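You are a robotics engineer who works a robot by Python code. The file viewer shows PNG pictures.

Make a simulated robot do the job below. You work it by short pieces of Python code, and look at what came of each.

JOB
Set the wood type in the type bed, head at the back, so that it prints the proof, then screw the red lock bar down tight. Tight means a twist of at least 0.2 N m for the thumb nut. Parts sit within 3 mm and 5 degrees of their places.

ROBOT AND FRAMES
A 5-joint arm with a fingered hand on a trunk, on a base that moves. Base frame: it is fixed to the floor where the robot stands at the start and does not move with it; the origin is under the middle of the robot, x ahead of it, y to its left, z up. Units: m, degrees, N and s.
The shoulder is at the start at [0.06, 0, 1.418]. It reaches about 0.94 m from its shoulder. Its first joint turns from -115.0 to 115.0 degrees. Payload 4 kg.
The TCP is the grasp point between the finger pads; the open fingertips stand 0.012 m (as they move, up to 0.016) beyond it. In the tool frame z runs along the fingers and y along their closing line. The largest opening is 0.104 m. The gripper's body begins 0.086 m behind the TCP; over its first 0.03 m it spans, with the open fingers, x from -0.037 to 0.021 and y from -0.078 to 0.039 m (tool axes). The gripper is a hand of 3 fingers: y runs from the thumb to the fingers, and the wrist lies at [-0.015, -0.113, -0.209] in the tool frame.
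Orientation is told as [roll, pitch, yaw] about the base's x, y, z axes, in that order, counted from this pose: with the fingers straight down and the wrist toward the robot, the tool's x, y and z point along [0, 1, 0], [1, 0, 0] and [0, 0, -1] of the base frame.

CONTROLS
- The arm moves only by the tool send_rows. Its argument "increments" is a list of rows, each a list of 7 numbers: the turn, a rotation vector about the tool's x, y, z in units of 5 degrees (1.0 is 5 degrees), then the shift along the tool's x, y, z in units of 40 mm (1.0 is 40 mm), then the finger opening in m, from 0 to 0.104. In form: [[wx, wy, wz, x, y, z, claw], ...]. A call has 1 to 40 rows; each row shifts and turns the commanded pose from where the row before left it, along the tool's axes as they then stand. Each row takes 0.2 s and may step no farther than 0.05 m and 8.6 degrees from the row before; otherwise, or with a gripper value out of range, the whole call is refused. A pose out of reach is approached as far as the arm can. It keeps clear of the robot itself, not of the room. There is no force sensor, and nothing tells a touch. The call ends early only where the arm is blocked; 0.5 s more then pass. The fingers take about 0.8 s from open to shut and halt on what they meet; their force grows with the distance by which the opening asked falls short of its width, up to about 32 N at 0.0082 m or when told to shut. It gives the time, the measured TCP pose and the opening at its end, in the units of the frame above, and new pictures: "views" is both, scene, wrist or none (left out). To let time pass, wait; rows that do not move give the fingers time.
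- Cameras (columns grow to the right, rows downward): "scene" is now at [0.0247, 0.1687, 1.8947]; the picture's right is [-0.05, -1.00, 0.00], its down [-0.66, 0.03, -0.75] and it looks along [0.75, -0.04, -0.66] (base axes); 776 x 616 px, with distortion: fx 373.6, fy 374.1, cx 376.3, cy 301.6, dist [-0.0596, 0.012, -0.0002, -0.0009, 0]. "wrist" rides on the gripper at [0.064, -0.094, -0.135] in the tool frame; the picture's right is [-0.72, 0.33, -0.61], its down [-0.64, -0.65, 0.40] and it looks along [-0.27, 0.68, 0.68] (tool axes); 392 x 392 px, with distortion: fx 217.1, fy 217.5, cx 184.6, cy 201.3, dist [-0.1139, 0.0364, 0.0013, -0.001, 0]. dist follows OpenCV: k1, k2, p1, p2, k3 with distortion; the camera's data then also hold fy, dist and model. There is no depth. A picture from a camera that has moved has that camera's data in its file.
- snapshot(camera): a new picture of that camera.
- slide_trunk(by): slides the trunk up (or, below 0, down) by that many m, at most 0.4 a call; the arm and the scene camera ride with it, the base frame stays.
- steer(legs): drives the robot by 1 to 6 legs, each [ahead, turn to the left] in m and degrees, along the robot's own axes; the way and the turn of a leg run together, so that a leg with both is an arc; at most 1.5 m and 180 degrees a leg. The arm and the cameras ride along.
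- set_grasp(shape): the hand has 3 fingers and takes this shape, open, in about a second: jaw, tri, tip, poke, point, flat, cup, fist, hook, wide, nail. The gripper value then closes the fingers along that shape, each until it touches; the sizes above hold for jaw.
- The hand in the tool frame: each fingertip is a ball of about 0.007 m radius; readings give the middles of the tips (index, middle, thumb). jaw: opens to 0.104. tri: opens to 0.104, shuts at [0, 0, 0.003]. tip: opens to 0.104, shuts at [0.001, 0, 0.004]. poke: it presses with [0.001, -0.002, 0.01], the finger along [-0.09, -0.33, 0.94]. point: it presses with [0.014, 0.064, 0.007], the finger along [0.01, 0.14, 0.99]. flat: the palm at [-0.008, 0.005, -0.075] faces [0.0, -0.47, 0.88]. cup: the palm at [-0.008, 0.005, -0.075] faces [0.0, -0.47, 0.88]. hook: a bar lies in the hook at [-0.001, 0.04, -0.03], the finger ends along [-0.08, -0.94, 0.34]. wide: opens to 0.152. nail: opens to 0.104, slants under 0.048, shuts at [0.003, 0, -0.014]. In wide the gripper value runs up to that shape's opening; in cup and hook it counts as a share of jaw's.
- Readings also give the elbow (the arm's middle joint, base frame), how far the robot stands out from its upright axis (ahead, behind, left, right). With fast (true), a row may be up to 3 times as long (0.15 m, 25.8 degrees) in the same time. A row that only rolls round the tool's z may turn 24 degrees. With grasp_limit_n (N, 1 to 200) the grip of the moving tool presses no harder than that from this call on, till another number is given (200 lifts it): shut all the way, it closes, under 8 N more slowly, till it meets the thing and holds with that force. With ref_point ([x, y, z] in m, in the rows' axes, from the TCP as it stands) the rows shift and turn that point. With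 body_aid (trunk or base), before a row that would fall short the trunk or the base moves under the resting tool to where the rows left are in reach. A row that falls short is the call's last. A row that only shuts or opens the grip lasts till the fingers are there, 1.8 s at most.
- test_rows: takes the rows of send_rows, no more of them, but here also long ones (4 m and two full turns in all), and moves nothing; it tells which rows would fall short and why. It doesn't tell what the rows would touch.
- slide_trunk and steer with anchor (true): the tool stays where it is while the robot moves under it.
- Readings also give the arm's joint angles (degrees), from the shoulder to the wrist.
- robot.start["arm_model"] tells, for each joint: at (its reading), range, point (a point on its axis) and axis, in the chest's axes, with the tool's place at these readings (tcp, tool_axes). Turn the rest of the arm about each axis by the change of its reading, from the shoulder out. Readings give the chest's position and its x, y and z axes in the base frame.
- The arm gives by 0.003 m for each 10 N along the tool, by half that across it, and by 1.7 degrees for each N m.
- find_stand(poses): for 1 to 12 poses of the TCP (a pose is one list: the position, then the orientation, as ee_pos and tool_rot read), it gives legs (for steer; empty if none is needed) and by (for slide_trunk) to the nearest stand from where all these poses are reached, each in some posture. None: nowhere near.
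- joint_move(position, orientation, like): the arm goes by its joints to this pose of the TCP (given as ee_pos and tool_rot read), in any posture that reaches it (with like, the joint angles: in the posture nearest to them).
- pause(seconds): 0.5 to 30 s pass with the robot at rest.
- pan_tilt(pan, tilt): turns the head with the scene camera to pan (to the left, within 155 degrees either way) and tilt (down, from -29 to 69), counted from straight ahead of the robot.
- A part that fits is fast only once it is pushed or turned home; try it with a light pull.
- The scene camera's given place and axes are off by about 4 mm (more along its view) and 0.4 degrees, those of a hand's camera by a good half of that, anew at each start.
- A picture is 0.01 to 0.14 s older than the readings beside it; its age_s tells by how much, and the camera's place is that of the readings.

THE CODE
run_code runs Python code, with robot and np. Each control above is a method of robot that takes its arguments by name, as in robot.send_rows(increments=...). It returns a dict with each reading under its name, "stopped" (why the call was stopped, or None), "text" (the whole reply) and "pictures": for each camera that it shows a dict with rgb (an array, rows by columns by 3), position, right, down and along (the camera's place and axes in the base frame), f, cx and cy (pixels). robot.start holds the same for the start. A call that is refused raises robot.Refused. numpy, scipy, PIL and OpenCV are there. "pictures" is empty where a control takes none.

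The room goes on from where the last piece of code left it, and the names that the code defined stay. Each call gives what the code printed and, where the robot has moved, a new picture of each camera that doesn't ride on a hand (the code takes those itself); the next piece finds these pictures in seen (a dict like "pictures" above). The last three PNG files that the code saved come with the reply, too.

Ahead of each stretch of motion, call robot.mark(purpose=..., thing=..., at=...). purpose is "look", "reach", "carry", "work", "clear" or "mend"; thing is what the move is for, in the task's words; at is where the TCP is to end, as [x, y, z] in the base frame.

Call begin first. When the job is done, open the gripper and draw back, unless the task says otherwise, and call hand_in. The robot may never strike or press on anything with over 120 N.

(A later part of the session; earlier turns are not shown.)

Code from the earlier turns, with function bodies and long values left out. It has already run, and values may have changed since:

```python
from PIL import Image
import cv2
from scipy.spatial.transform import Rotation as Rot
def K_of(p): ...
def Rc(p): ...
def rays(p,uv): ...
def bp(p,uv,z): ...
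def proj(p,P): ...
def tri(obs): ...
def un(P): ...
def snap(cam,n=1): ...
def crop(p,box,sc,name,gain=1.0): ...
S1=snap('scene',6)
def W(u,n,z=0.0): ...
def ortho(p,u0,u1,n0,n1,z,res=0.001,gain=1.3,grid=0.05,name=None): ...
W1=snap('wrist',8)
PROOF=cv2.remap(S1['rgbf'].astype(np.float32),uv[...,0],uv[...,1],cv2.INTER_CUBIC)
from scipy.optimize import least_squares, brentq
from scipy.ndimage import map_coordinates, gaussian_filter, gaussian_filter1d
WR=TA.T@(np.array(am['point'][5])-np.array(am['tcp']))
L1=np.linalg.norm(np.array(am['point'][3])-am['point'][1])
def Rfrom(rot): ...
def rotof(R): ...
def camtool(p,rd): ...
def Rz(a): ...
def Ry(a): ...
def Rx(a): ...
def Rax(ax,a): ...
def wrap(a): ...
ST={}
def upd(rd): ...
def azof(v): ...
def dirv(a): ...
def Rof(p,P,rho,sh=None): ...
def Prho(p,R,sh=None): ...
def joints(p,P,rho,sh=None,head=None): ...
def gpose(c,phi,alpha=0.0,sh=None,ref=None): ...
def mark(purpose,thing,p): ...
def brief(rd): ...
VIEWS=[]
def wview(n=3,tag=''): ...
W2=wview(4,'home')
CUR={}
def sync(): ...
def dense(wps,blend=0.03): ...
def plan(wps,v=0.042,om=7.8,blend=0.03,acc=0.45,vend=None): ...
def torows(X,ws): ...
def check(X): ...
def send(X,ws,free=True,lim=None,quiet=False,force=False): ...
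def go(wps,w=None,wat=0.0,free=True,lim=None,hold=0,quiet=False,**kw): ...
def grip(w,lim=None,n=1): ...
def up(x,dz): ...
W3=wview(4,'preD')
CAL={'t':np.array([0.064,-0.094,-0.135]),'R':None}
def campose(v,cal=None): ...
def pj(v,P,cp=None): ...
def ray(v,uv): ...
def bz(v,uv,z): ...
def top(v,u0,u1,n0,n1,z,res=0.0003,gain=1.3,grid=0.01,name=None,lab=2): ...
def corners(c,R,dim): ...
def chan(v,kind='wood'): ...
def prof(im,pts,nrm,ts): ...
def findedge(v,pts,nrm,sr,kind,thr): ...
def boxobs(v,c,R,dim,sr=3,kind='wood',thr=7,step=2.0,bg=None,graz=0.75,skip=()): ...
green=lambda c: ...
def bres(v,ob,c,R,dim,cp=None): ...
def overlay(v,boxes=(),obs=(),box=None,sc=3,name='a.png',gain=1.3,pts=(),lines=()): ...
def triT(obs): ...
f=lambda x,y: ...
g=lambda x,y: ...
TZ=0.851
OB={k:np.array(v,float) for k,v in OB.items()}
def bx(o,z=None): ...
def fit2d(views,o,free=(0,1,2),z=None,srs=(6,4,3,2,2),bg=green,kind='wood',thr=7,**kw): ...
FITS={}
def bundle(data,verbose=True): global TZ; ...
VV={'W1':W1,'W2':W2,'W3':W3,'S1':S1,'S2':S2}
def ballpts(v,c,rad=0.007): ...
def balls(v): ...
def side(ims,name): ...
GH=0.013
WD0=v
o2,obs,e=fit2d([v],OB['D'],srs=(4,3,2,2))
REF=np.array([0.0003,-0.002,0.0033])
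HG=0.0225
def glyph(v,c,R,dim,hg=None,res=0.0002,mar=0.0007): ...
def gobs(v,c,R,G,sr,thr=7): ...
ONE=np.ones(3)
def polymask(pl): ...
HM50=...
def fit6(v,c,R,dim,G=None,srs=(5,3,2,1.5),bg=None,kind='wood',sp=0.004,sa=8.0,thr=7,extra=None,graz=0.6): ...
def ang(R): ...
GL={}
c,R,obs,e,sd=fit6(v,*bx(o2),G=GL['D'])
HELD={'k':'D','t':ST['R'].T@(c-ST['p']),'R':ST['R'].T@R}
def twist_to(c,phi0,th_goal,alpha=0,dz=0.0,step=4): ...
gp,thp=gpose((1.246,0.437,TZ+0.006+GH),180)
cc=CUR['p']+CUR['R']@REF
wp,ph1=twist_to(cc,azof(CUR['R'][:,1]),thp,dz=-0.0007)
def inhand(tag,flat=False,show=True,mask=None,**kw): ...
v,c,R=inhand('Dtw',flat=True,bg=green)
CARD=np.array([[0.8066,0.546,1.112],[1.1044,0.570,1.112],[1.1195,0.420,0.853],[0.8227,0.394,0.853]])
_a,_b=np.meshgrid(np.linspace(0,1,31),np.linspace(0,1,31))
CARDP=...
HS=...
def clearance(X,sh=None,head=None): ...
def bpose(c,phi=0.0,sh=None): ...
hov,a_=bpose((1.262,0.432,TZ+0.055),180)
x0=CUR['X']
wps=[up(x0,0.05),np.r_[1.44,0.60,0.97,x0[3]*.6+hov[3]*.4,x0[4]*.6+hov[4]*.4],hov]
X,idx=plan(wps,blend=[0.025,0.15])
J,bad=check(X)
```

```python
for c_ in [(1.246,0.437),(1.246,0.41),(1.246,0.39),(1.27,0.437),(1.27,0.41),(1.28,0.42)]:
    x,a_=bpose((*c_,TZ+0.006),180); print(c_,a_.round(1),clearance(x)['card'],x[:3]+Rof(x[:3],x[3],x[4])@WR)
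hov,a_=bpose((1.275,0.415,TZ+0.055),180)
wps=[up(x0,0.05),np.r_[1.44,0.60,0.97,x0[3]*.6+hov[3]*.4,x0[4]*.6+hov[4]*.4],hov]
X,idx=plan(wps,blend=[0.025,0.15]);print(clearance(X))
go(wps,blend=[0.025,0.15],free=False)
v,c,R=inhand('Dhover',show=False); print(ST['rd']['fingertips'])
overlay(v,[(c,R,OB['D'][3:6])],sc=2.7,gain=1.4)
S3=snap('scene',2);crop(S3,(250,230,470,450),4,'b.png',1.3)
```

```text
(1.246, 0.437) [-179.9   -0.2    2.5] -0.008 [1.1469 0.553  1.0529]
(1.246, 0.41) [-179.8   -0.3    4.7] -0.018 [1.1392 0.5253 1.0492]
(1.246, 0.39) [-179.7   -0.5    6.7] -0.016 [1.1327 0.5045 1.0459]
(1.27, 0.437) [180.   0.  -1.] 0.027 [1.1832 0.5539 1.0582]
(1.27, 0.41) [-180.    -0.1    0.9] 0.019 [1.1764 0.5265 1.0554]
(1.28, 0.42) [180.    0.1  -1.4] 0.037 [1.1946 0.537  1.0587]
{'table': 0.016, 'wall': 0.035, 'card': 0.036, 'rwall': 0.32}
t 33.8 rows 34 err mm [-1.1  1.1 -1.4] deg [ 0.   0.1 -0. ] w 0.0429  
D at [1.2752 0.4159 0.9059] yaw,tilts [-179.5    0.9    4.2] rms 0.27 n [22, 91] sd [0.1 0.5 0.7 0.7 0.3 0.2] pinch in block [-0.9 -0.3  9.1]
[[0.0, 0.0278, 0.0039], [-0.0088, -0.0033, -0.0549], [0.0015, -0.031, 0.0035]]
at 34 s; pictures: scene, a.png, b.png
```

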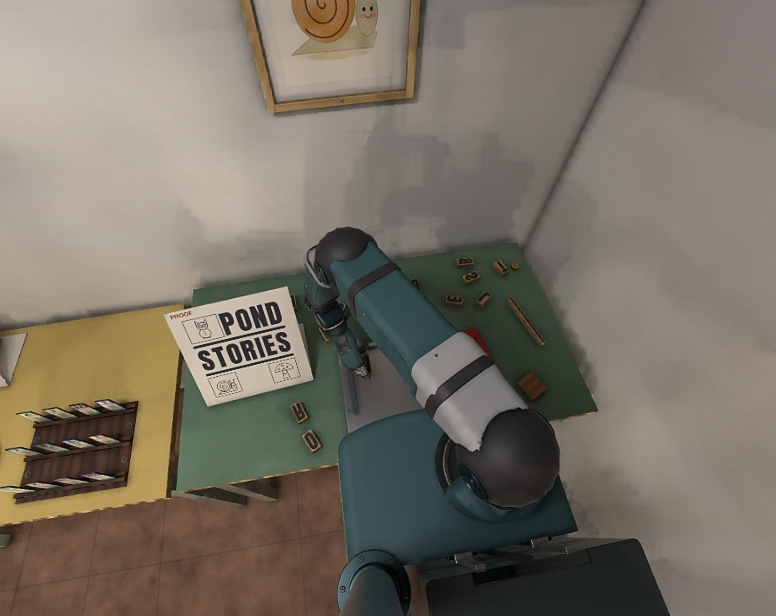

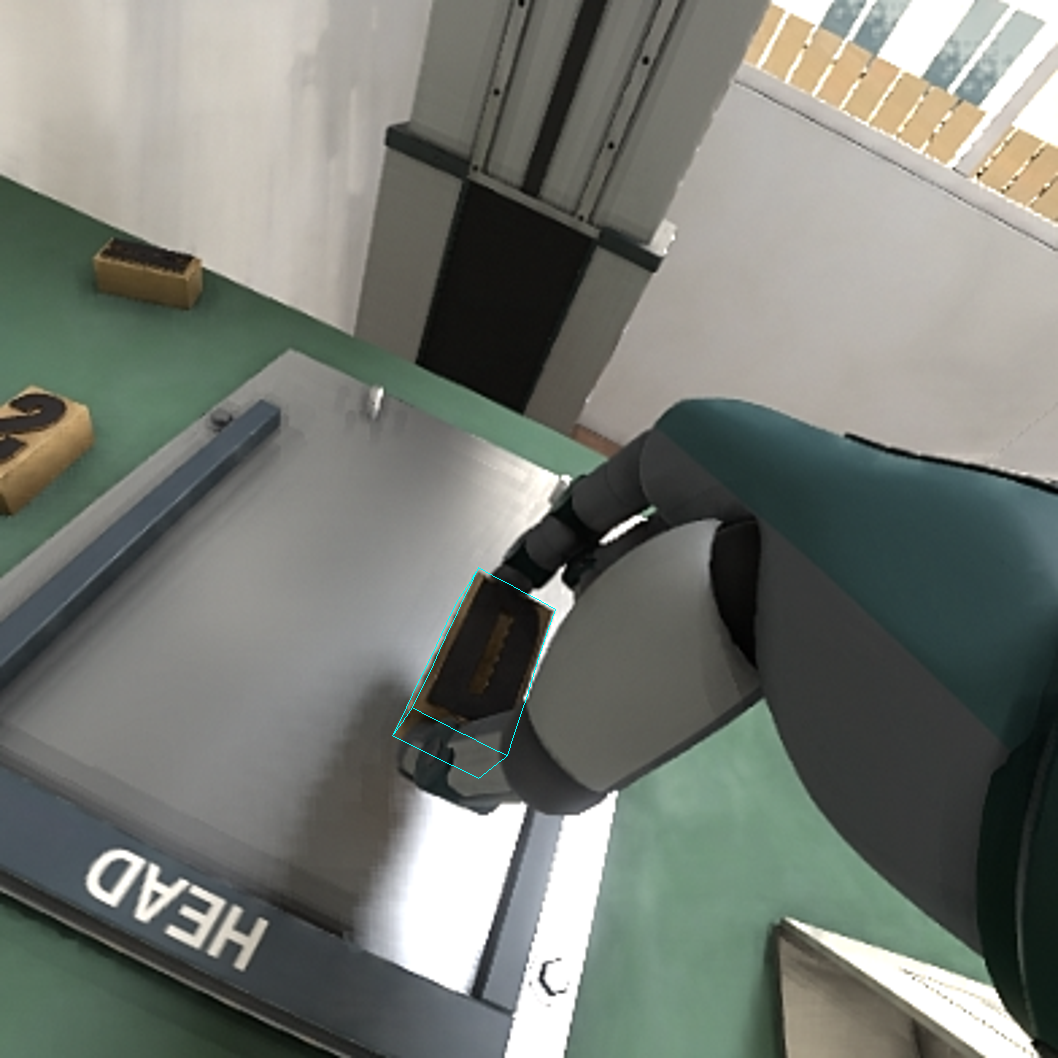

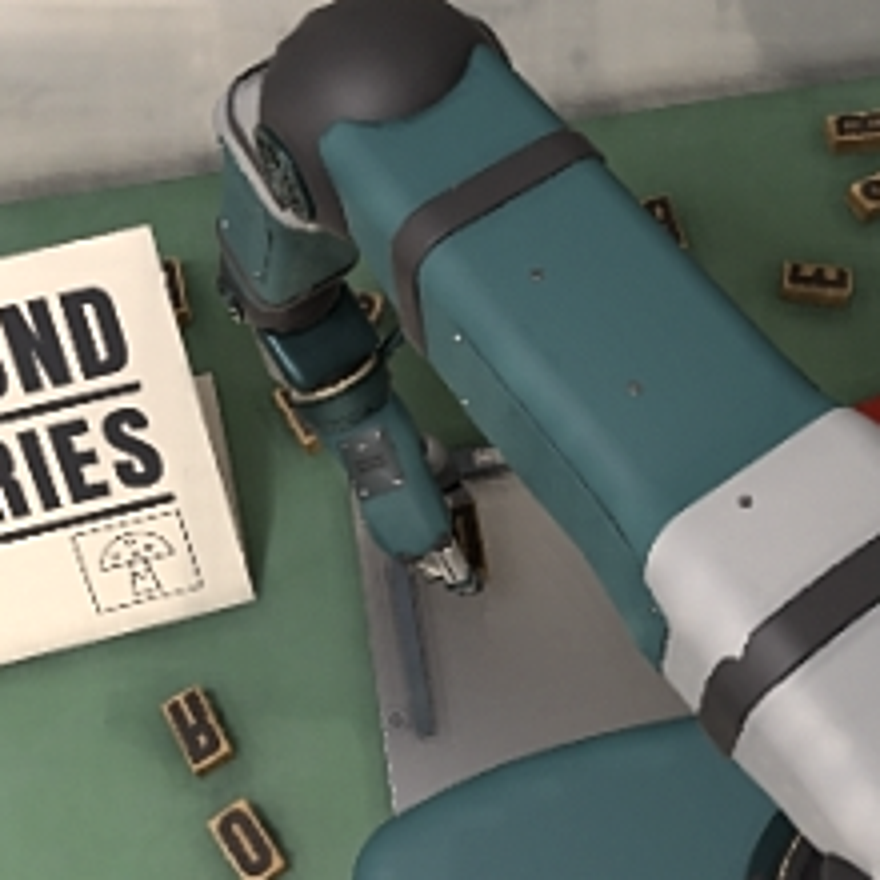

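```python
WH=v
EB=0.22   # edges read about this many px too far out
def bres(v,ob,c,R,dim,cp=None):
    return ((pj(v,c+(ob[:,:3]*dim)@R.T,cp)-ob[:,3:5])*ob[:,5:7]).sum(1)+EB
GL['D']=GL['D'].copy()
VV.update({'WD0':WD0,'WH':WH})
PAIRS=list(FITS)+[('WD0','D'),('WD0','P'),('WD0','B'),('WD0','S2'),('WH','N'),('WH','S1')]
for k in('N','S1'):
    o2,obs,e=fit2d([WH],OB[k],graz=0); print(k,o2[:3],OB[k][:3],e,len(obs[0])); FITS['WH',k]=(o2,obs[0])
def gather(pairs,sr=1.5):
    data=[(VV[a],k,boxobs(VV[a],*bx(OB[k]),sr=sr,bg=green,kind='red' if k=='bar' else 'wood',graz=0.4)) for a,k in pairs]
    return [d for d in data if len(d[2])>5]
bundle([d for d in gather(PAIRS[:-2],2.5)]+[(WH,k,FITS['WH',k][1]) for k in('N','S1')],False)
bundle(gather(PAIRS),True)
crop(WH,(0,100,260,392),4,'a.png',1.4)
top(WH,1.18,1.46,0.22,0.54,TZ+0.015,0.0003,name='b.png')
```

```text
N [  1.5412   0.2373 -67.4869] [  1.5375   0.2383 -67.5744] 0.2705268231985948 21
S1 [1.4818 0.3853 5.5838] [1.4786 0.3848 6.59  ] 0.22427442224569413 40
{'cal0': '64.75+-0.52', 'cal1': '-92.24+-0.48', 'cal2': '-132.68+-1.52', 'cal3': '0.12+-0.08', 'cal4': '-0.19+-0.07', 'cal5': '-0.02+-0.10', 'tz': '852.35+-1.44', 'l': '50.74+-0.17', 'h': '20.58+-0.17', 'wB': '26.06+-0.56', 'wC': '22.54+-0.71', 'wD': '26.73+-0.19', 'wE': '20.93+-1.01', 'wI': '13.35+-0.75', 'wL': '22.50+-0.74', 'wN': '26.44+-0.34', 'wO': '27.01+-0.52', 'wP': '26.48+-0.11', 'wR': '28.01+-0.57', 'wS': '26.21+-0.13', 'wT': '23.39+-0.61', 'wbar': '170.47+-0.61', 'lbar': '51.58+-0.49', 'hbar': '9.52+-0.35', 'wcut2': '52.73+-0.90', 'wcut3': '50.60+-0.81', 'wrule': '167.17+-1.38', 'lrule': '12.03+-0.62', 'wsp': '60.01+-0.84', 'lsp': '49.36+-1.71', 'hsp': '17.15+-0.81'}
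start [-0.2 -0.2 -0. ] [0.02 0.02 0.04]
home [0.3 0.3 0.2] [ 0.01 -0.03 -0.  ]
preD [-0.1 -0.4 -0.1] [-0.07  0.05  0.06]
scene [-0.1 -3.4 -1.3] [-0.09  0.02 -0.16]
scene [ 1.6 -2.8 -0.3] [-0.16  0.1  -0.12]
atD [0.  0.3 0. ] [ 0.03 -0.07 -0.11]
Dhover [-0. -0.  0.] [-0.    0.01  0.01]
rms px 0.18083605583099732
at 34 s; pictures: a.png, b.png
```

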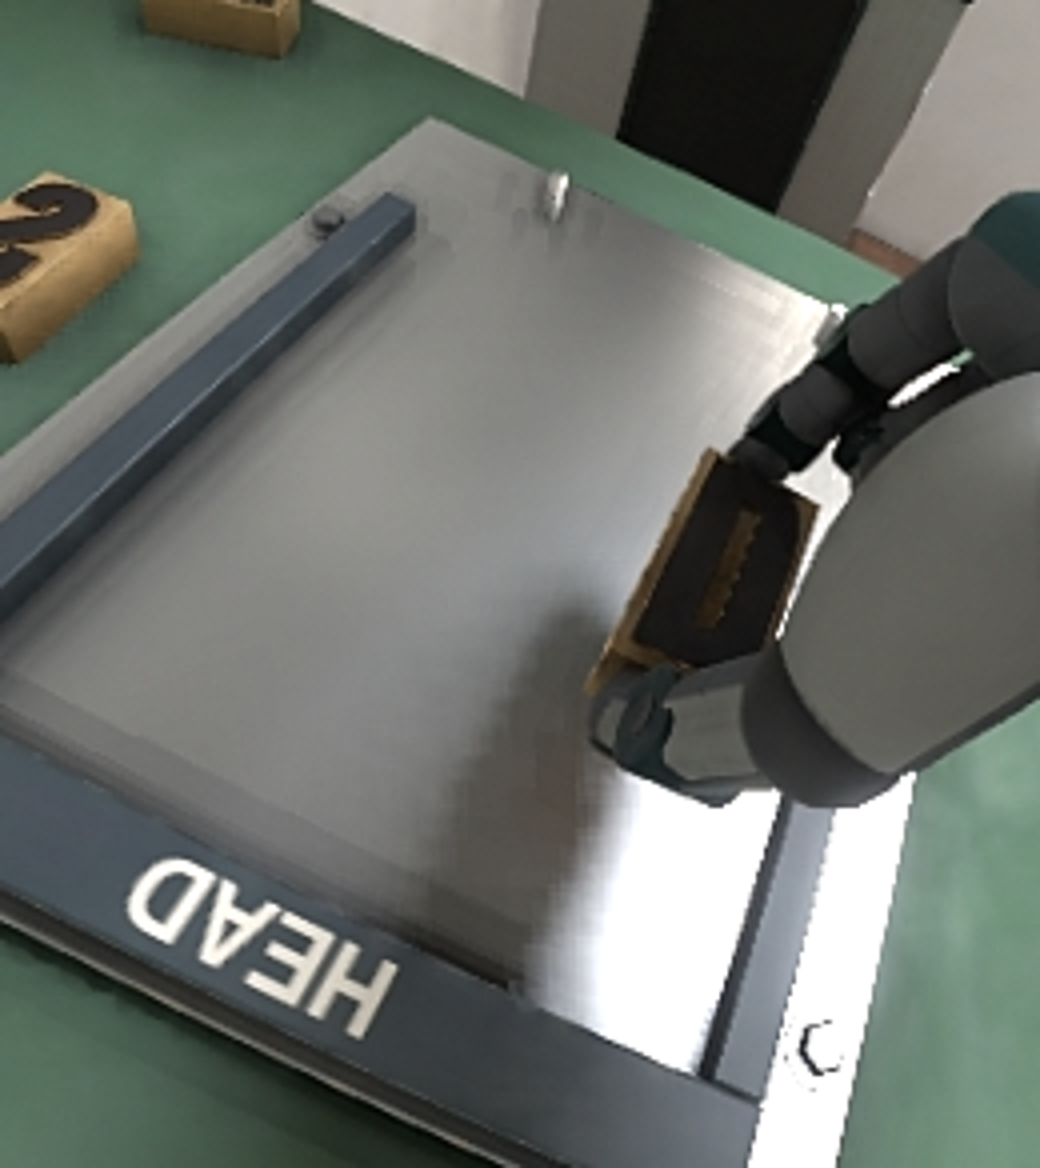

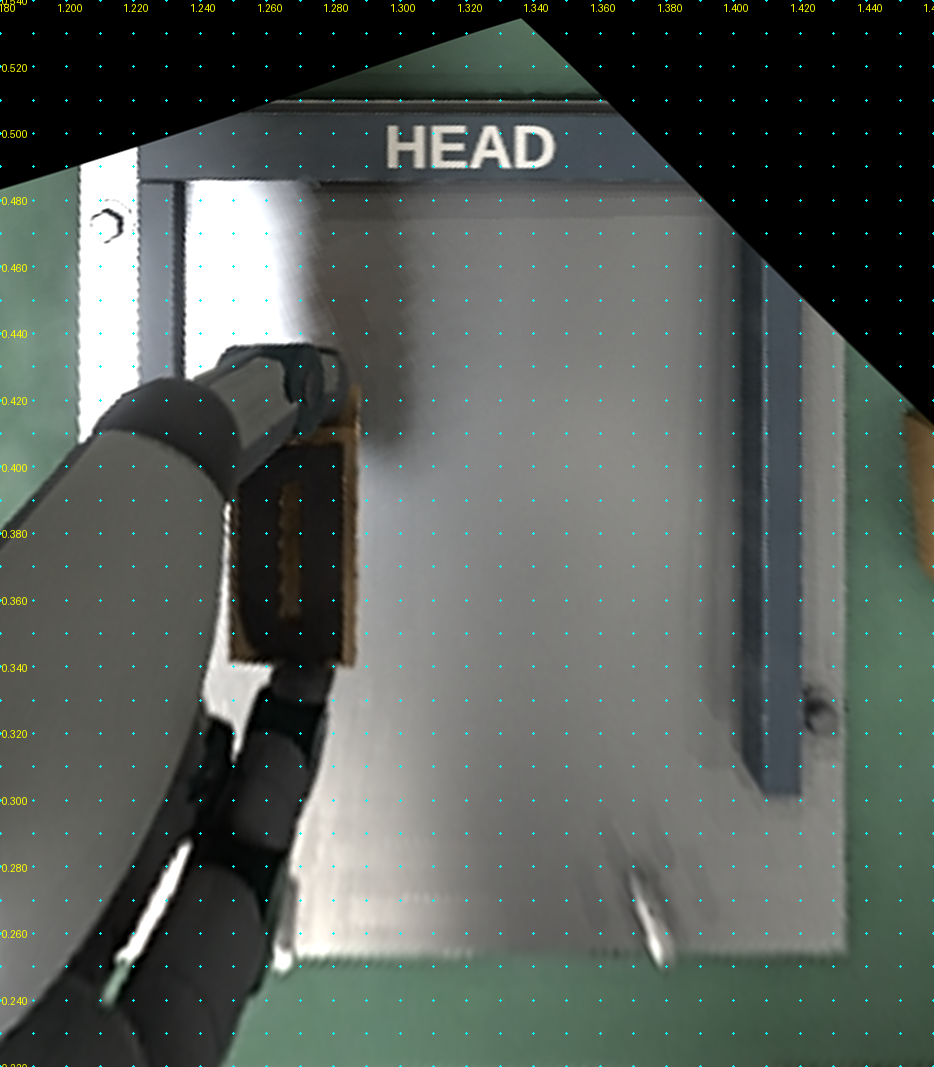

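```python
BED=dict(u=1.319,n=0.487,a=0.0,tp=0.007,hr=0.012,hh=0.012,wi=0.172,wr=0.011,wh=0.020,lr=0.178,wp=0.238,nf=0.243,nb=0.023)
def bedlines(B):
    z0=TZ+B['tp'];z1=z0+B['hr'];z2=z0+B['hh'];w=B['wi']/2;wo=w+B['wr'];L=B['lr'];wp=B['wp']/2
    D={'Lit':((-w,-.004,z1),(-w,-L+.002,z1)),'Lib':((-w,-.004,z0),(-w,-L+.002,z0)),'Lot':((-wo,-.004,z1),(-wo,-L+.002,z1)),'Lob':((-wo,-.004,z0),(-wo,-L+.002,z0)),
       'Rit':((w,-.004,z1),(w,-L+.002,z1)),'Rib':((w,-.004,z0),(w,-L+.002,z0)),'Rot':((wo,-.004,z1),(wo,-L+.002,z1)),'Rob':((wo,-.004,z0),(wo,-L+.002,z0)),
       'Hit':((-w+.004,0,z2),(w-.004,0,z2)),'Hib':((-w+.004,0,z0),(w-.004,0,z0)),'Hot':((-wo+.002,B['wh'],z2),(wo-.002,B['wh'],z2)),
       'PL':((-wp,0.015,z0),(-wp,-B['nf']+.004,z0)),'PR':((wp,0.015,z0),(wp,-B['nf']+.004,z0)),'PF':((-wp+.004,-B['nf'],z0),(wp-.004,-B['nf'],z0)),
       'PLb':((-wp,0.015,TZ),(-wp,-B['nf']+.004,TZ)),'PFb':((-wp+.004,-B['nf'],TZ),(wp-.004,-B['nf'],TZ)),'PRb':((wp,0.015,TZ),(wp,-B['nf']+.004,TZ)),
       'Ret':((w+.002,-L,z1),(wo-.002,-L,z1)),'Let':((-w-.002,-L,z1),(-wo+.002,-L,z1)),'Reb':((w+.002,-L,z0),(wo-.002,-L,z0)),'Leb':((-w-.002,-L,z0),(-wo+.002,-L,z0))}
    R=Rz(B['a']);o=np.array([B['u'],B['n'],0]); return {k:(o+R@np.array(a),o+R@np.array(b)) for k,(a,b) in D.items()}
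def lineobs(v,a,b,sr,t0=0,t1=1,thr=4):
    cp=campose(v); t=np.linspace(t0,t1,60); P=a+t[:,None]*(b-a); uv=pj(v,P,cp); tg=pj(v,P+1e-3*(b-a),cp)-uv; tg/=np.linalg.norm(tg,axis=1,keepdims=True)+1e-12; nr=np.c_[tg[:,1],-tg[:,0]]
    H,Wd=v['rgb'].shape[:2]; ok=(uv[:,0]>3)&(uv[:,0]<Wd-4)&(uv[:,1]>3)&(uv[:,1]<H-4)&(((P-cp[0])@cp[1])[:,2]>0.02)
    keep=np.zeros(len(t),bool); last=None
    for i in range(len(t)):
        if last is None or np.linalg.norm(uv[i]-last)>1.5: keep[i]=True;last=uv[i]
    ok&=keep
    if 'mask' in v: ok&=~(map_coordinates(cv2.dilate(v['mask'].astype(np.uint8),np.ones((7,7),np.uint8)).astype(float),[uv[:,1],uv[:,0]],order=0,mode='nearest')>0.5)
    if not ok.any(): return np.zeros((0,8))
    t,uv,nr=t[ok],uv[ok],nr[ok]; ts=np.arange(-sr-1,sr+1.01,0.25)
    g=np.sqrt(sum(gaussian_filter1d(prof(v['rgbf'][...,k],uv,nr,ts),2.0,axis=1,order=1,mode='nearest')**2 for k in range(3))/3)*4
    g2=g*np.exp(-0.5*(ts/(sr+0.3))**2); g2[:,:4]=0;g2[:,-4:]=0; k=g2.argmax(1); i=np.arange(len(k)); A_,B_,C_=g[i,k-1],g[i,k],g[i,k+1]; den=A_-2*B_+C_
    off=np.where(den<-1e-6,0.5*(A_-C_)/np.minimum(den,-1e-6),9); ok=(B_>thr)&(np.abs(off)<1.5); q=uv+(ts[k]+0.25*np.clip(off,-2,2))[:,None]*nr
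    return np.c_[t,t,t,q,nr,t][ok]
def bedfit(spec,free,srs=(4,2.5,1.5),B0=None,verbose=True):
    B=dict(BED if B0 is None else B0); sc=np.array([0.3 if k=='a' else 0.001 for k in free])
    for sr in srs:
        Ls=bedlines(B); obs=[(v,k,lineobs(v,*Ls[k],sr if 'tp' in v else min(sr,2),*rg)) for v,k,*rg in spec]; obs=[o for o in obs if len(o[2])]
        def mk(x): B2=dict(B); B2.update({k:B[k]+x[i]*sc[i] for i,k in enumerate(free)}); return B2
        def fr(x):
            Ls=bedlines(mk(x)); e=np.concatenate([((pj(v,Ls[k][0]+ob[:,:1]*(Ls[k][1]-Ls[k][0]))-ob[:,3:5])*ob[:,5:7]).sum(1) for v,k,ob in obs])/(0.6 if sr<3 else 1.5)
            return np.r_[np.sign(e)*np.sqrt(np.log1p(e*e)),x/5]
        so=least_squares(fr,np.zeros(len(free))); B=mk(so.x)
    Ls=bedlines(B)
    if verbose:
        print({k:round(B[k]*(1 if k=='a' else 1e3),2) for k in free})
        print([(v.get('tag','sc'),k,len(ob),round(float(np.median(((pj(v,Ls[k][0]+ob[:,:1]*(Ls[k][1]-Ls[k][0]))-ob[:,3:5])*ob[:,5:7]).sum(1))),2)) for v,k,ob in obs])
    return B,obs
WH['mask']=HM50|polymask([(145,273),(177,208),(207,224),(190,285)])
BSPEC=[(WH,k) for k in('Lib','Lot','Rib','Rot','Rit','Lit','Hit','Hot','PL','PR','Ret')]+[(WH,'PF',0.45,1)]+[(S1,k) for k in('Lit','Lot','Rib','Rot','Hib','Hot','PL','PR','PF','Reb','Leb')]
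BED,obs=bedfit(BSPEC,['u','n','a','tp','hr','hh','wi','wr','wh','lr','wp','nf'])
Ls=bedlines(BED)
overlay(WH,obs=[o[2] for o in obs if o[0] is WH],lines=[Ls[k] for v_,k,*_ in BSPEC if v_ is WH],box=(0,100,260,392),sc=4)
overlay(S1,obs=[o[2] for o in obs if o[0] is S1],lines=[Ls[k] for v_,k,*_ in BSPEC if v_ is S1],box=(325,295,440,405),sc=8,name='b.png')
```

```text
{'u': np.float64(1320.46), 'n': np.float64(485.11), 'a': np.float64(-0.05), 'tp': np.float64(5.47), 'hr': np.float64(11.03), 'hh': np.float64(5.02), 'wi': np.float64(174.82), 'wr': np.float64(11.69), 'wh': np.float64(24.82), 'lr': np.float64(182.63), 'wp': np.float64(240.6), 'nf': np.float64(243.92)}
[('Dhover', 'Lib', 16, -0.27), ('Dhover', 'Lot', 18, -0.52), ('Dhover', 'Rib', 53, -0.11), ('Dhover', 'Rot', 48, -0.06), ('Dhover', 'Rit', 52, 0.07), ('Dhover', 'Lit', 15, 0.69), ('Dhover', 'Hit', 43, 0.03), ('Dhover', 'Hot', 28, 0.0), ('Dhover', 'PL', 18, 0.29), ('Dhover', 'PR', 43, 0.05), ('Dhover', 'Ret', 4, -0.06), ('Dhover', 'PF', 25, -0.09), ('sc', 'Lit', 30, -0.28), ('sc', 'Lot', 15, 1.31), ('sc', 'Rib', 17, 0.43), ('sc', 'Rot', 30, -0.22), ('sc', 'Hib', 30, 0.03), ('sc', 'Hot', 30, -0.0), ('sc', 'PL', 30, 1.17), ('sc', 'PR', 30, 0.97), ('sc', 'PF', 30, -0.06), ('sc', 'Reb', 2, 0.17), ('sc', 'Leb', 2, -0.11)]
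at 34 s; pictures: a.png, b.png
```

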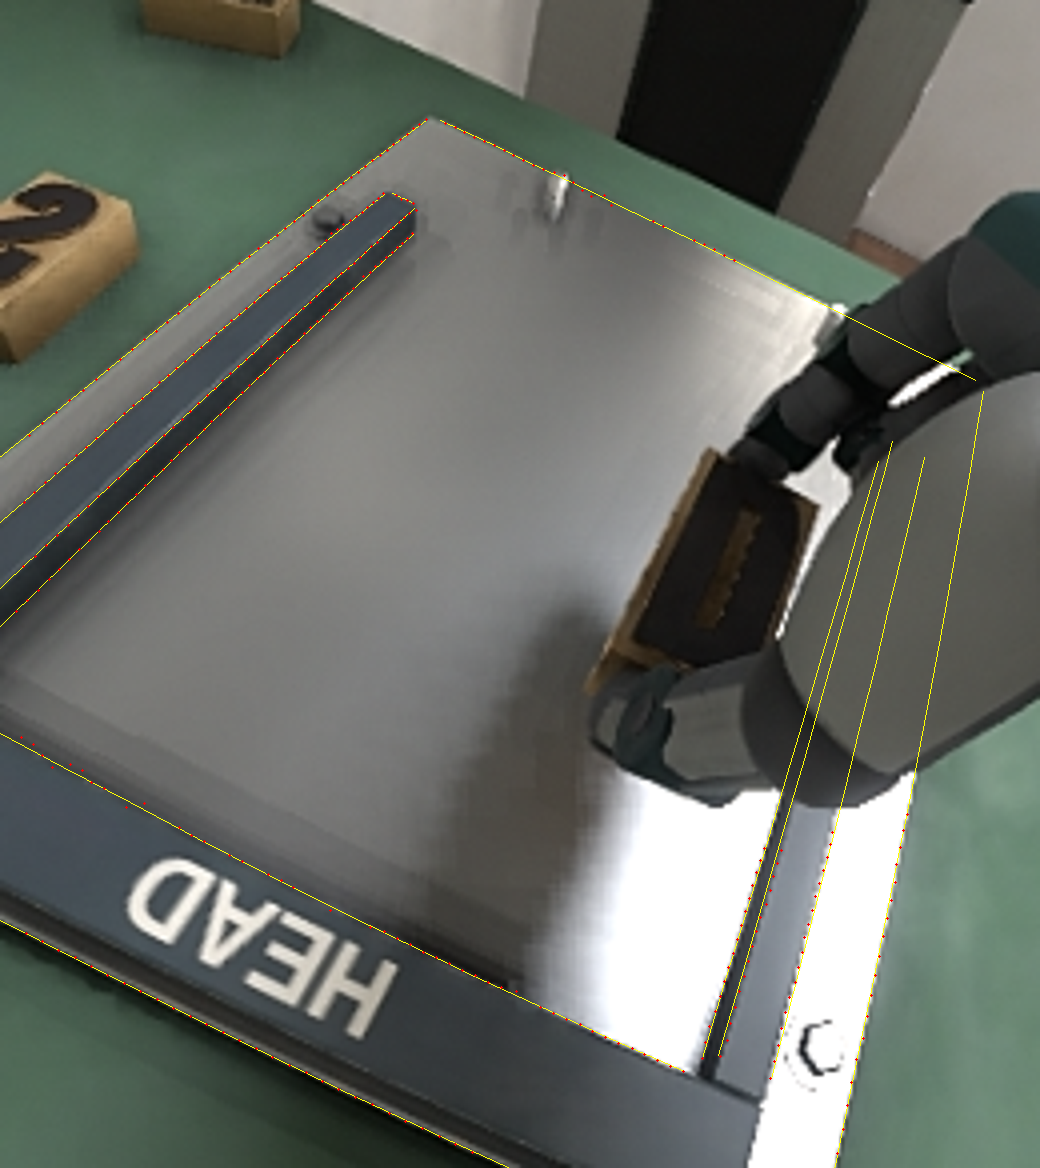

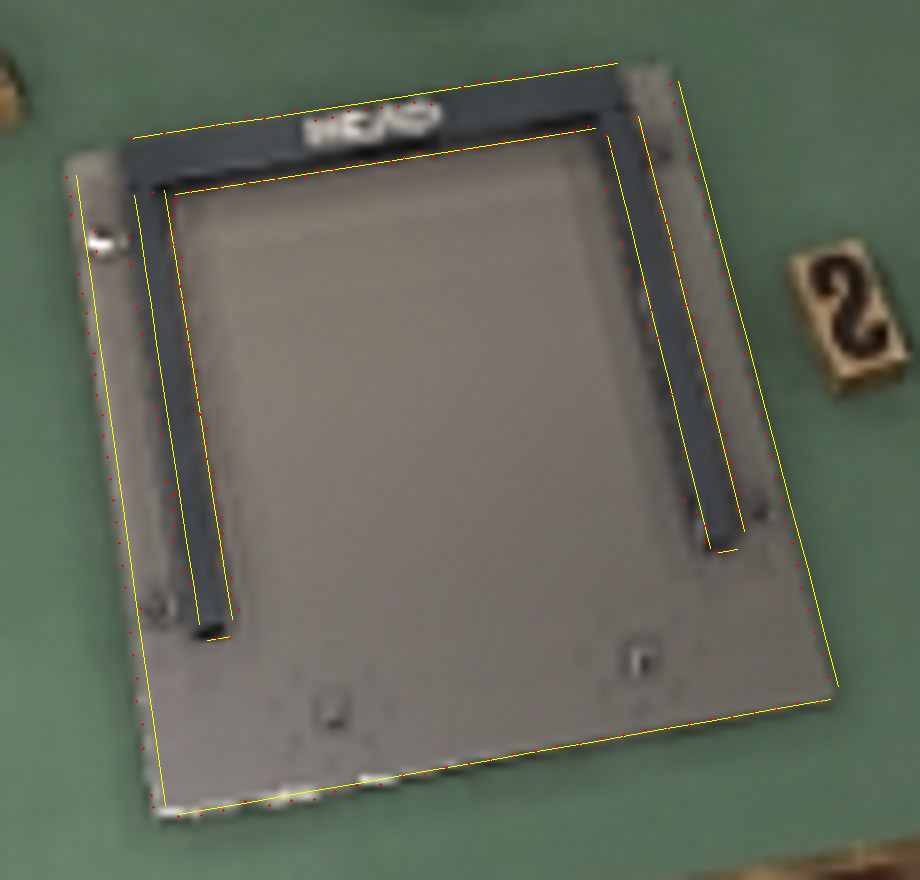

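```python
BED.update(tp=0.006,hr=0.012,hh=0.012,wh=0.02,wi=0.173)
def newglyph(k,v): GL[k]=glyph(v,*bx(OB[k]),mar=0.0013)
newglyph('D',W3)
v=VIEWS[-2]; print(v['tag'])
c,R,obs,e,sd=fit6(v,np.array([1.540,0.740,TZ]),Rz(-41.6),OB['D'][3:6],G=GL['D'],bg=green); print(c,ang(R),v['tR'].T@(c-v['tp']))
v,c,R=inhand('Dhover2',show=False,thr=4)
print(HELD['t'])
gp,a_=bpose((1.268,0.432,TZ+0.0055),180); print(a_,clearance(gp))
go([up(gp,0.02),gp],v=[0.025,0.01],blend=0.01,free=False)
v,c,R=inhand('Dset',show=False,thr=4)
overlay(v,[(c,R,OB['D'][3:6])],sc=2.7,gain=1.4)
```

```text
Dtw
[1.54   0.7394 0.8551] [-41.7271  -1.5229   1.0646] [-0.0045 -0.0024  0.0101]
D at [1.275  0.4158 0.9068] yaw,tilts [-179.4    1.6    4.4] rms 0.28 n [65, 93] sd [0.1 0.5 0.7 0.6 0.2 0.2] pinch in block [-1.1 -0.4  8.2]
[-0.0032 -0.0015  0.0108]
[-179.867    -0.2298    4.2253] {'table': 0.009, 'wall': 0.222, 'card': 0.022, 'rwall': 0.624}
t 35.3 rows 6 err mm [-1.7  1.6  2.3] deg [ 0.4 -0.1 -0.2] w 0.0429  
D at [1.2653 0.4338 0.8632] yaw,tilts [178.5  -0.2   0.8] rms 0.28 n [78, 130] sd [0.1 0.6 0.8 0.6 0.2 0.2] pinch in block [-1.6 -0.2  5.2]
at 35 s; pictures: scene, a.png
```

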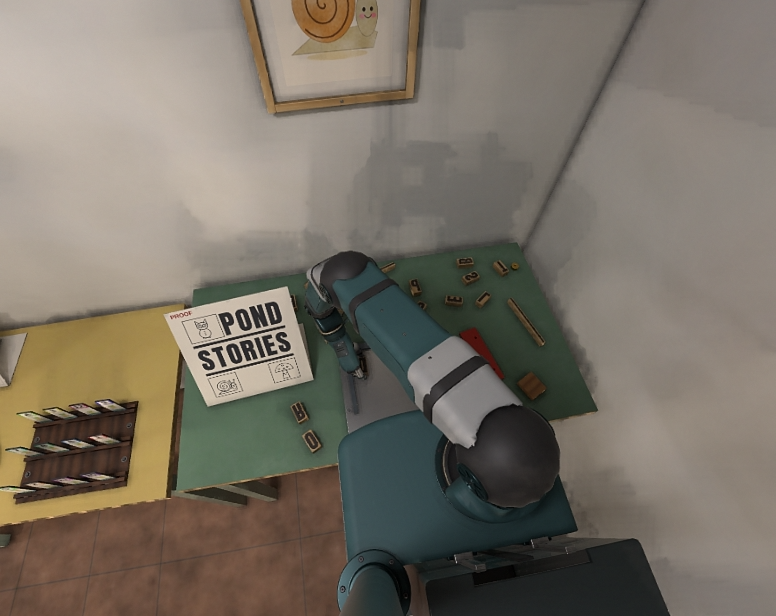

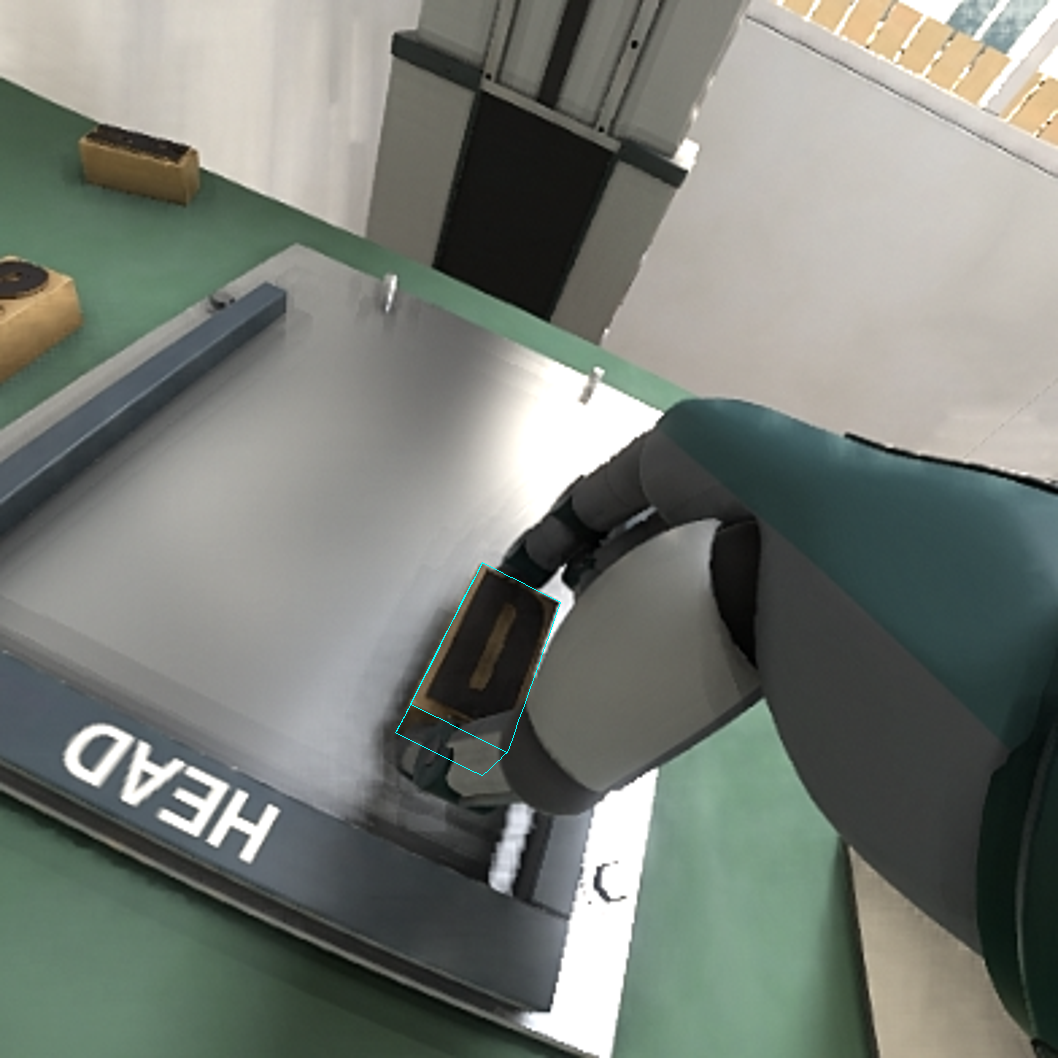

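```python
WS=v; VV['WS']=WS; print(ST['p'],ST['rd']['fingertips'])
WS['mask']=HM50|polymask([(145,273),(177,206),(209,222),(190,285)])
for k in('N','S1'):
    o2,obs,e=fit2d([WS],OB[k],graz=0.4); print(k,o2[:3],OB[k][:3],e,len(obs[0]))
PAIRS+=[('WS','N'),('WS','S1')]
bundle(gather(PAIRS,2),True)
BSPEC=[(WH,k) for k in('Lib','Lot','Rib','Rot','Rit','Hit','PL','PR','Ret')]+[(WH,'PF',0.55,1)]+[(WS,k) for k in('Lot','Rib','Rot','Rit','PL','PR','Ret')]+[(WS,'PF',0.3,1),(WS,'Hit',0.3,1)]
BED.update(tp=0.008)
B2,obs=bedfit(BSPEC,['u','n','a','tp','hr','hh','wi','wr','lr','wp','nf'])
Ls=bedlines(B2)
overlay(WS,obs=[o[2] for o in obs if o[0] is WS],lines=[Ls[k] for v_,k,*_ in BSPEC if v_ is WS]+balls(WS),box=(0,80,260,392),sc=4)
```

```text
[1.2652 0.4319 0.8714] [[0.0, 0.0278, 0.0039], [-0.0088, -0.0033, -0.0549], [0.0015, -0.031, 0.0035]]
N [  1.5401   0.238  -66.6844] [  1.5387   0.2388 -67.6087] 0.3418788111170935 26
S1 [1.4804 0.3853 6.1421] [1.4798 0.3851 6.4822] 0.19043323897282216 35
{'cal0': '64.75+-0.46', 'cal1': '-92.10+-0.41', 'cal2': '-132.65+-1.51', 'cal3': '0.15+-0.07', 'cal4': '-0.20+-0.07', 'cal5': '0.00+-0.09', 'tz': '852.36+-1.44', 'l': '50.77+-0.16', 'h': '20.49+-0.15', 'wB': '26.26+-0.57', 'wC': '22.57+-0.70', 'wD': '26.74+-0.19', 'wE': '21.12+-1.03', 'wI': '13.42+-0.75', 'wL': '22.42+-0.75', 'wN': '26.45+-0.34', 'wO': '26.99+-0.52', 'wP': '26.49+-0.11', 'wR': '28.02+-0.57', 'wS': '26.26+-0.13', 'wT': '23.50+-0.60', 'wbar': '170.50+-0.61', 'lbar': '51.55+-0.49', 'hbar': '9.53+-0.35', 'wcut2': '52.79+-0.90', 'wcut3': '50.62+-0.81', 'wrule': '167.28+-1.42', 'lrule': '12.03+-0.92', 'wsp': '59.95+-0.84', 'lsp': '49.36+-1.71', 'hsp': '17.14+-0.81'}
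start [-0.2 -0.2 -0. ] [0.04 0.01 0.05]
home [0.2 0.4 0.2] [ 0.02 -0.04  0.01]
preD [-0.1 -0.4 -0.1] [-0.07  0.04  0.06]
scene [ 0.2 -3.6 -1. ] [-0.07  0.05 -0.18]
scene [ 1.9 -2.7 -0.1] [-0.15  0.12 -0.14]
atD [0.1 0.3 0. ] [ 0.02 -0.07 -0.11]
Dhover [0.  0.1 0. ] [ 0.   -0.01  0.02]
Dset [-0.1 -0.1 -0.1] [ 0.03  0.03 -0.01]
rms px 0.18333590402149505
{'u': np.float64(1320.38), 'n': np.float64(485.45), 'a': np.float64(-0.06), 'tp': np.float64(6.61), 'hr': np.float64(10.97), 'hh': np.float64(5.94), 'wi': np.float64(173.75), 'wr': np.float64(11.7), 'lr': np.float64(181.44), 'wp': np.float64(239.27), 'nf': np.float64(242.3)}
[('Dhover', 'Lib', 16, -0.24), ('Dhover', 'Lot', 18, -0.61), ('Dhover', 'Rib', 54, -0.14), ('Dhover', 'Rot', 48, -0.02), ('Dhover', 'Rit', 52, 0.04), ('Dhover', 'Hit', 48, 0.04), ('Dhover', 'PL', 17, 0.3), ('Dhover', 'PR', 43, 0.07), ('Dhover', 'Ret', 4, 0.0), ('Dhover', 'PF', 23, -0.08), ('Dset', 'Lot', 7, 0.89), ('Dset', 'Rib', 47, -0.07), ('Dset', 'Rot', 45, -0.02), ('Dset', 'Rit', 49, 0.03), ('Dset', 'PL', 14, 1.18), ('Dset', 'PR', 40, 0.18), ('Dset', 'Ret', 4, 0.03), ('Dset', 'PF', 55, 0.06), ('Dset', 'Hit', 33, 0.06)]
at 35 s; pictures: a.png
```

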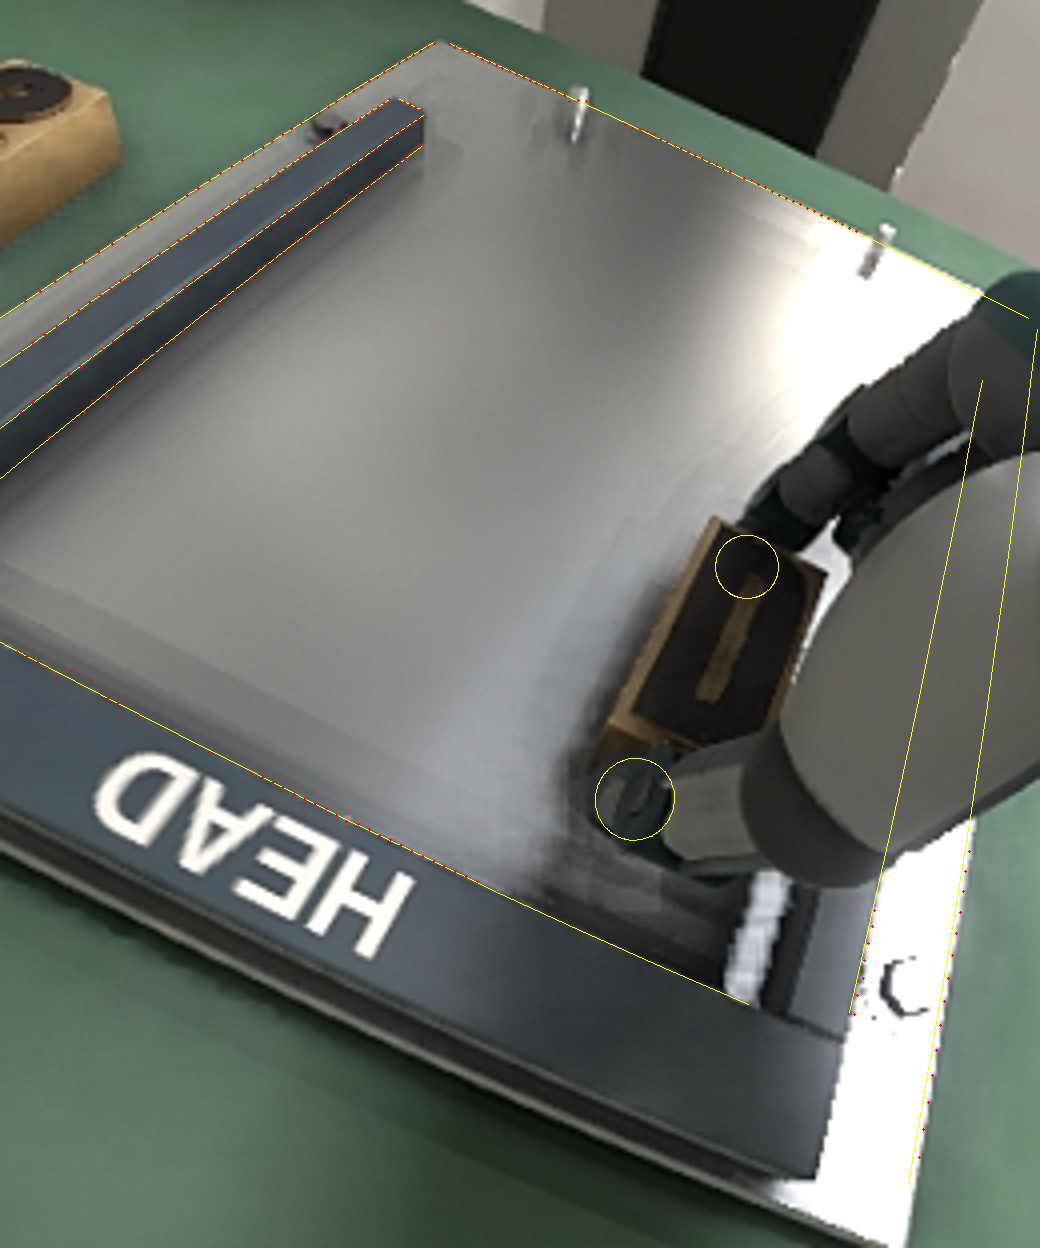

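```python
BED.update(B2); BED.update(tp=0.008,hr=0.011,hh=0.011,n=0.4865,wi=0.1725)
mark('clear','wood type D',up(CUR['X'],0.05))
go([up(CUR['X'],0.003)],w=0.062,free=False,hold=2); print(ST['rd']['fingertips'])
go([up(CUR['X'],0.045)],v=0.025,free=False)
v=wview(3,'Dleft'); WL=v
OB['D@bed']=np.r_[1.2653,0.4338,180,OB['D'][3:]]
c,R,obs,e,sd=fit6(v,*bx(OB['D@bed'],TZ+0.008),G=GL['D'],thr=4); print(c,ang(R),e,sd)
overlay(v,[(c,R,OB['D'][3:6])],obs,box=(60,150,260,392),sc=4,gain=1.6)
```

```text
t 36.3 rows 3 err mm [-0.8  1.3 -0.6] deg [ 0.5 -0.  -0.2] w 0.0619  
[[0.0003, 0.0383, 0.0041], [-0.0085, -0.0036, -0.0493], [0.0009, -0.0391, 0.0025]]
t 37.8 rows 5 err mm [-0.5  0.4 -0.2] deg [ 0.6 -0.  -0.2] w 0.0633  
[1.2662 0.431  0.8654] [179.2081  13.5617   1.0111] 0.2774068820326512 [0.0565 0.4483 0.7387 1.4123 0.2652 0.2334]
at 38 s; pictures: scene, a.png
```

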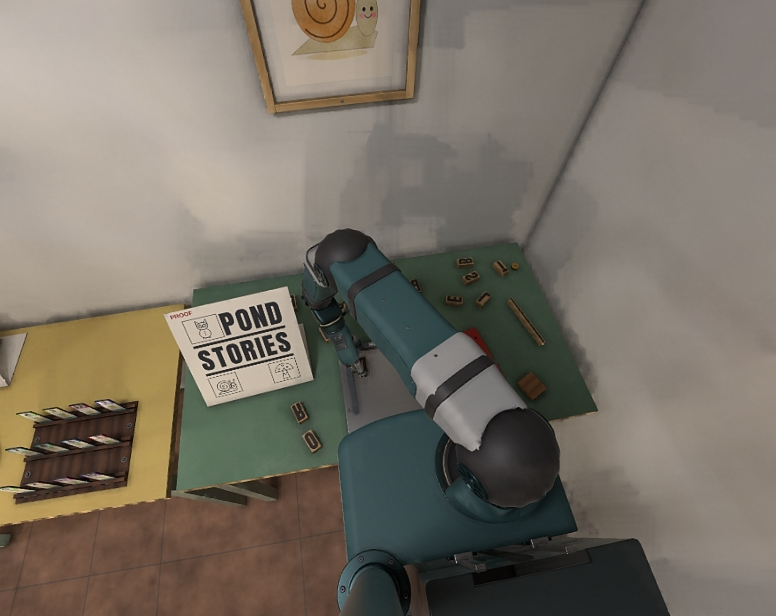

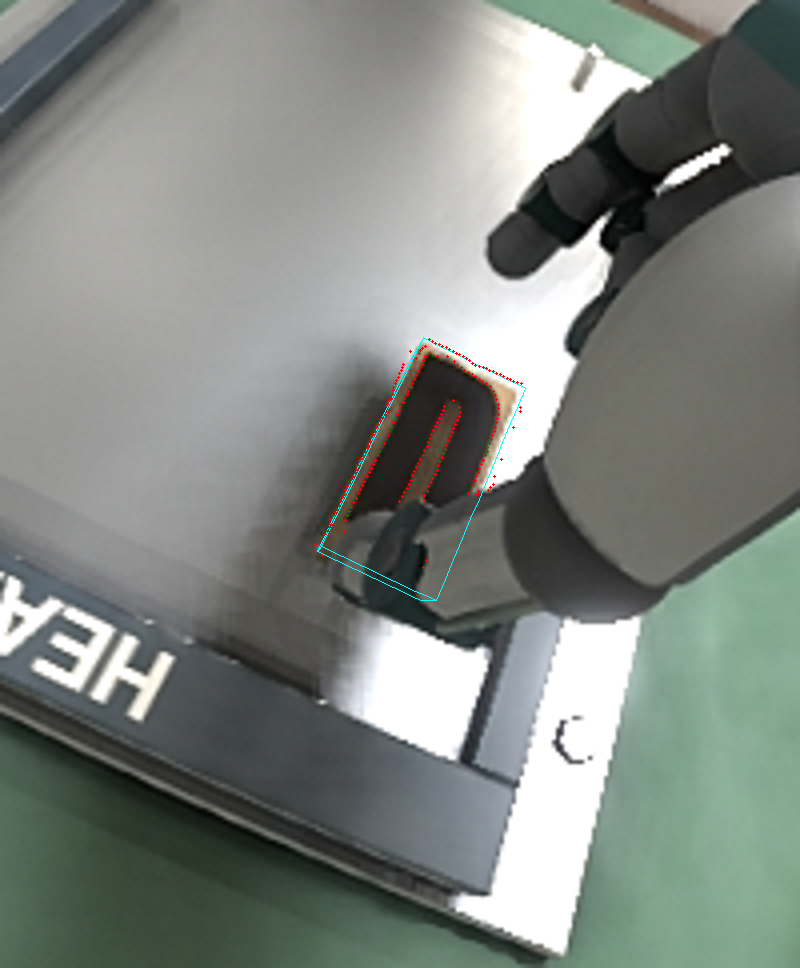

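```python
_chan=chan
def chan(v,kind='wood'):
    if kind=='chr':
        if 'ch_chr' not in v: v['ch_chr']=(v['rgbf'][...,0]-v['rgbf'][...,2])*1.4
        return v['ch_chr']
    return _chan(v,kind)
def face(v,o,z=None,res=0.0001,gain=1.4,hg=None):
    c,R,dim=bx(o,z); xs=np.arange(-dim[0]/2-.002,dim[0]/2+.002,res); ys=np.arange(dim[1]/2+.002,-dim[1]/2-.002,-res); xx,yy=np.meshgrid(xs,ys)
    m=pj(v,c+np.stack([xx,yy,np.full_like(xx,HG if hg is None else hg)],-1).reshape(-1,3)@R.T).reshape(*xx.shape,2).astype(np.float32)
    return Image.fromarray(np.clip(cv2.remap(v['rgbf'].astype(np.float32),m[...,0],m[...,1],cv2.INTER_CUBIC)*gain,0,255).astype(np.uint8))
fs=[face(W1,OB['N']),face(W2,OB['S1']),face(W3,OB['S2'])]
side([x for f_ in fs for x in (f_,f_.rotate(180))],'a.png')
Image.fromarray(np.clip(PROOF*1.1,0,255).astype(np.uint8)).crop((80,80,820,580)).transpose(Image.FLIP_LEFT_RIGHT).resize((1480,1000),Image.BICUBIC).save('b.png')
```

```text
at 38 s; pictures: a.png, b.png
```

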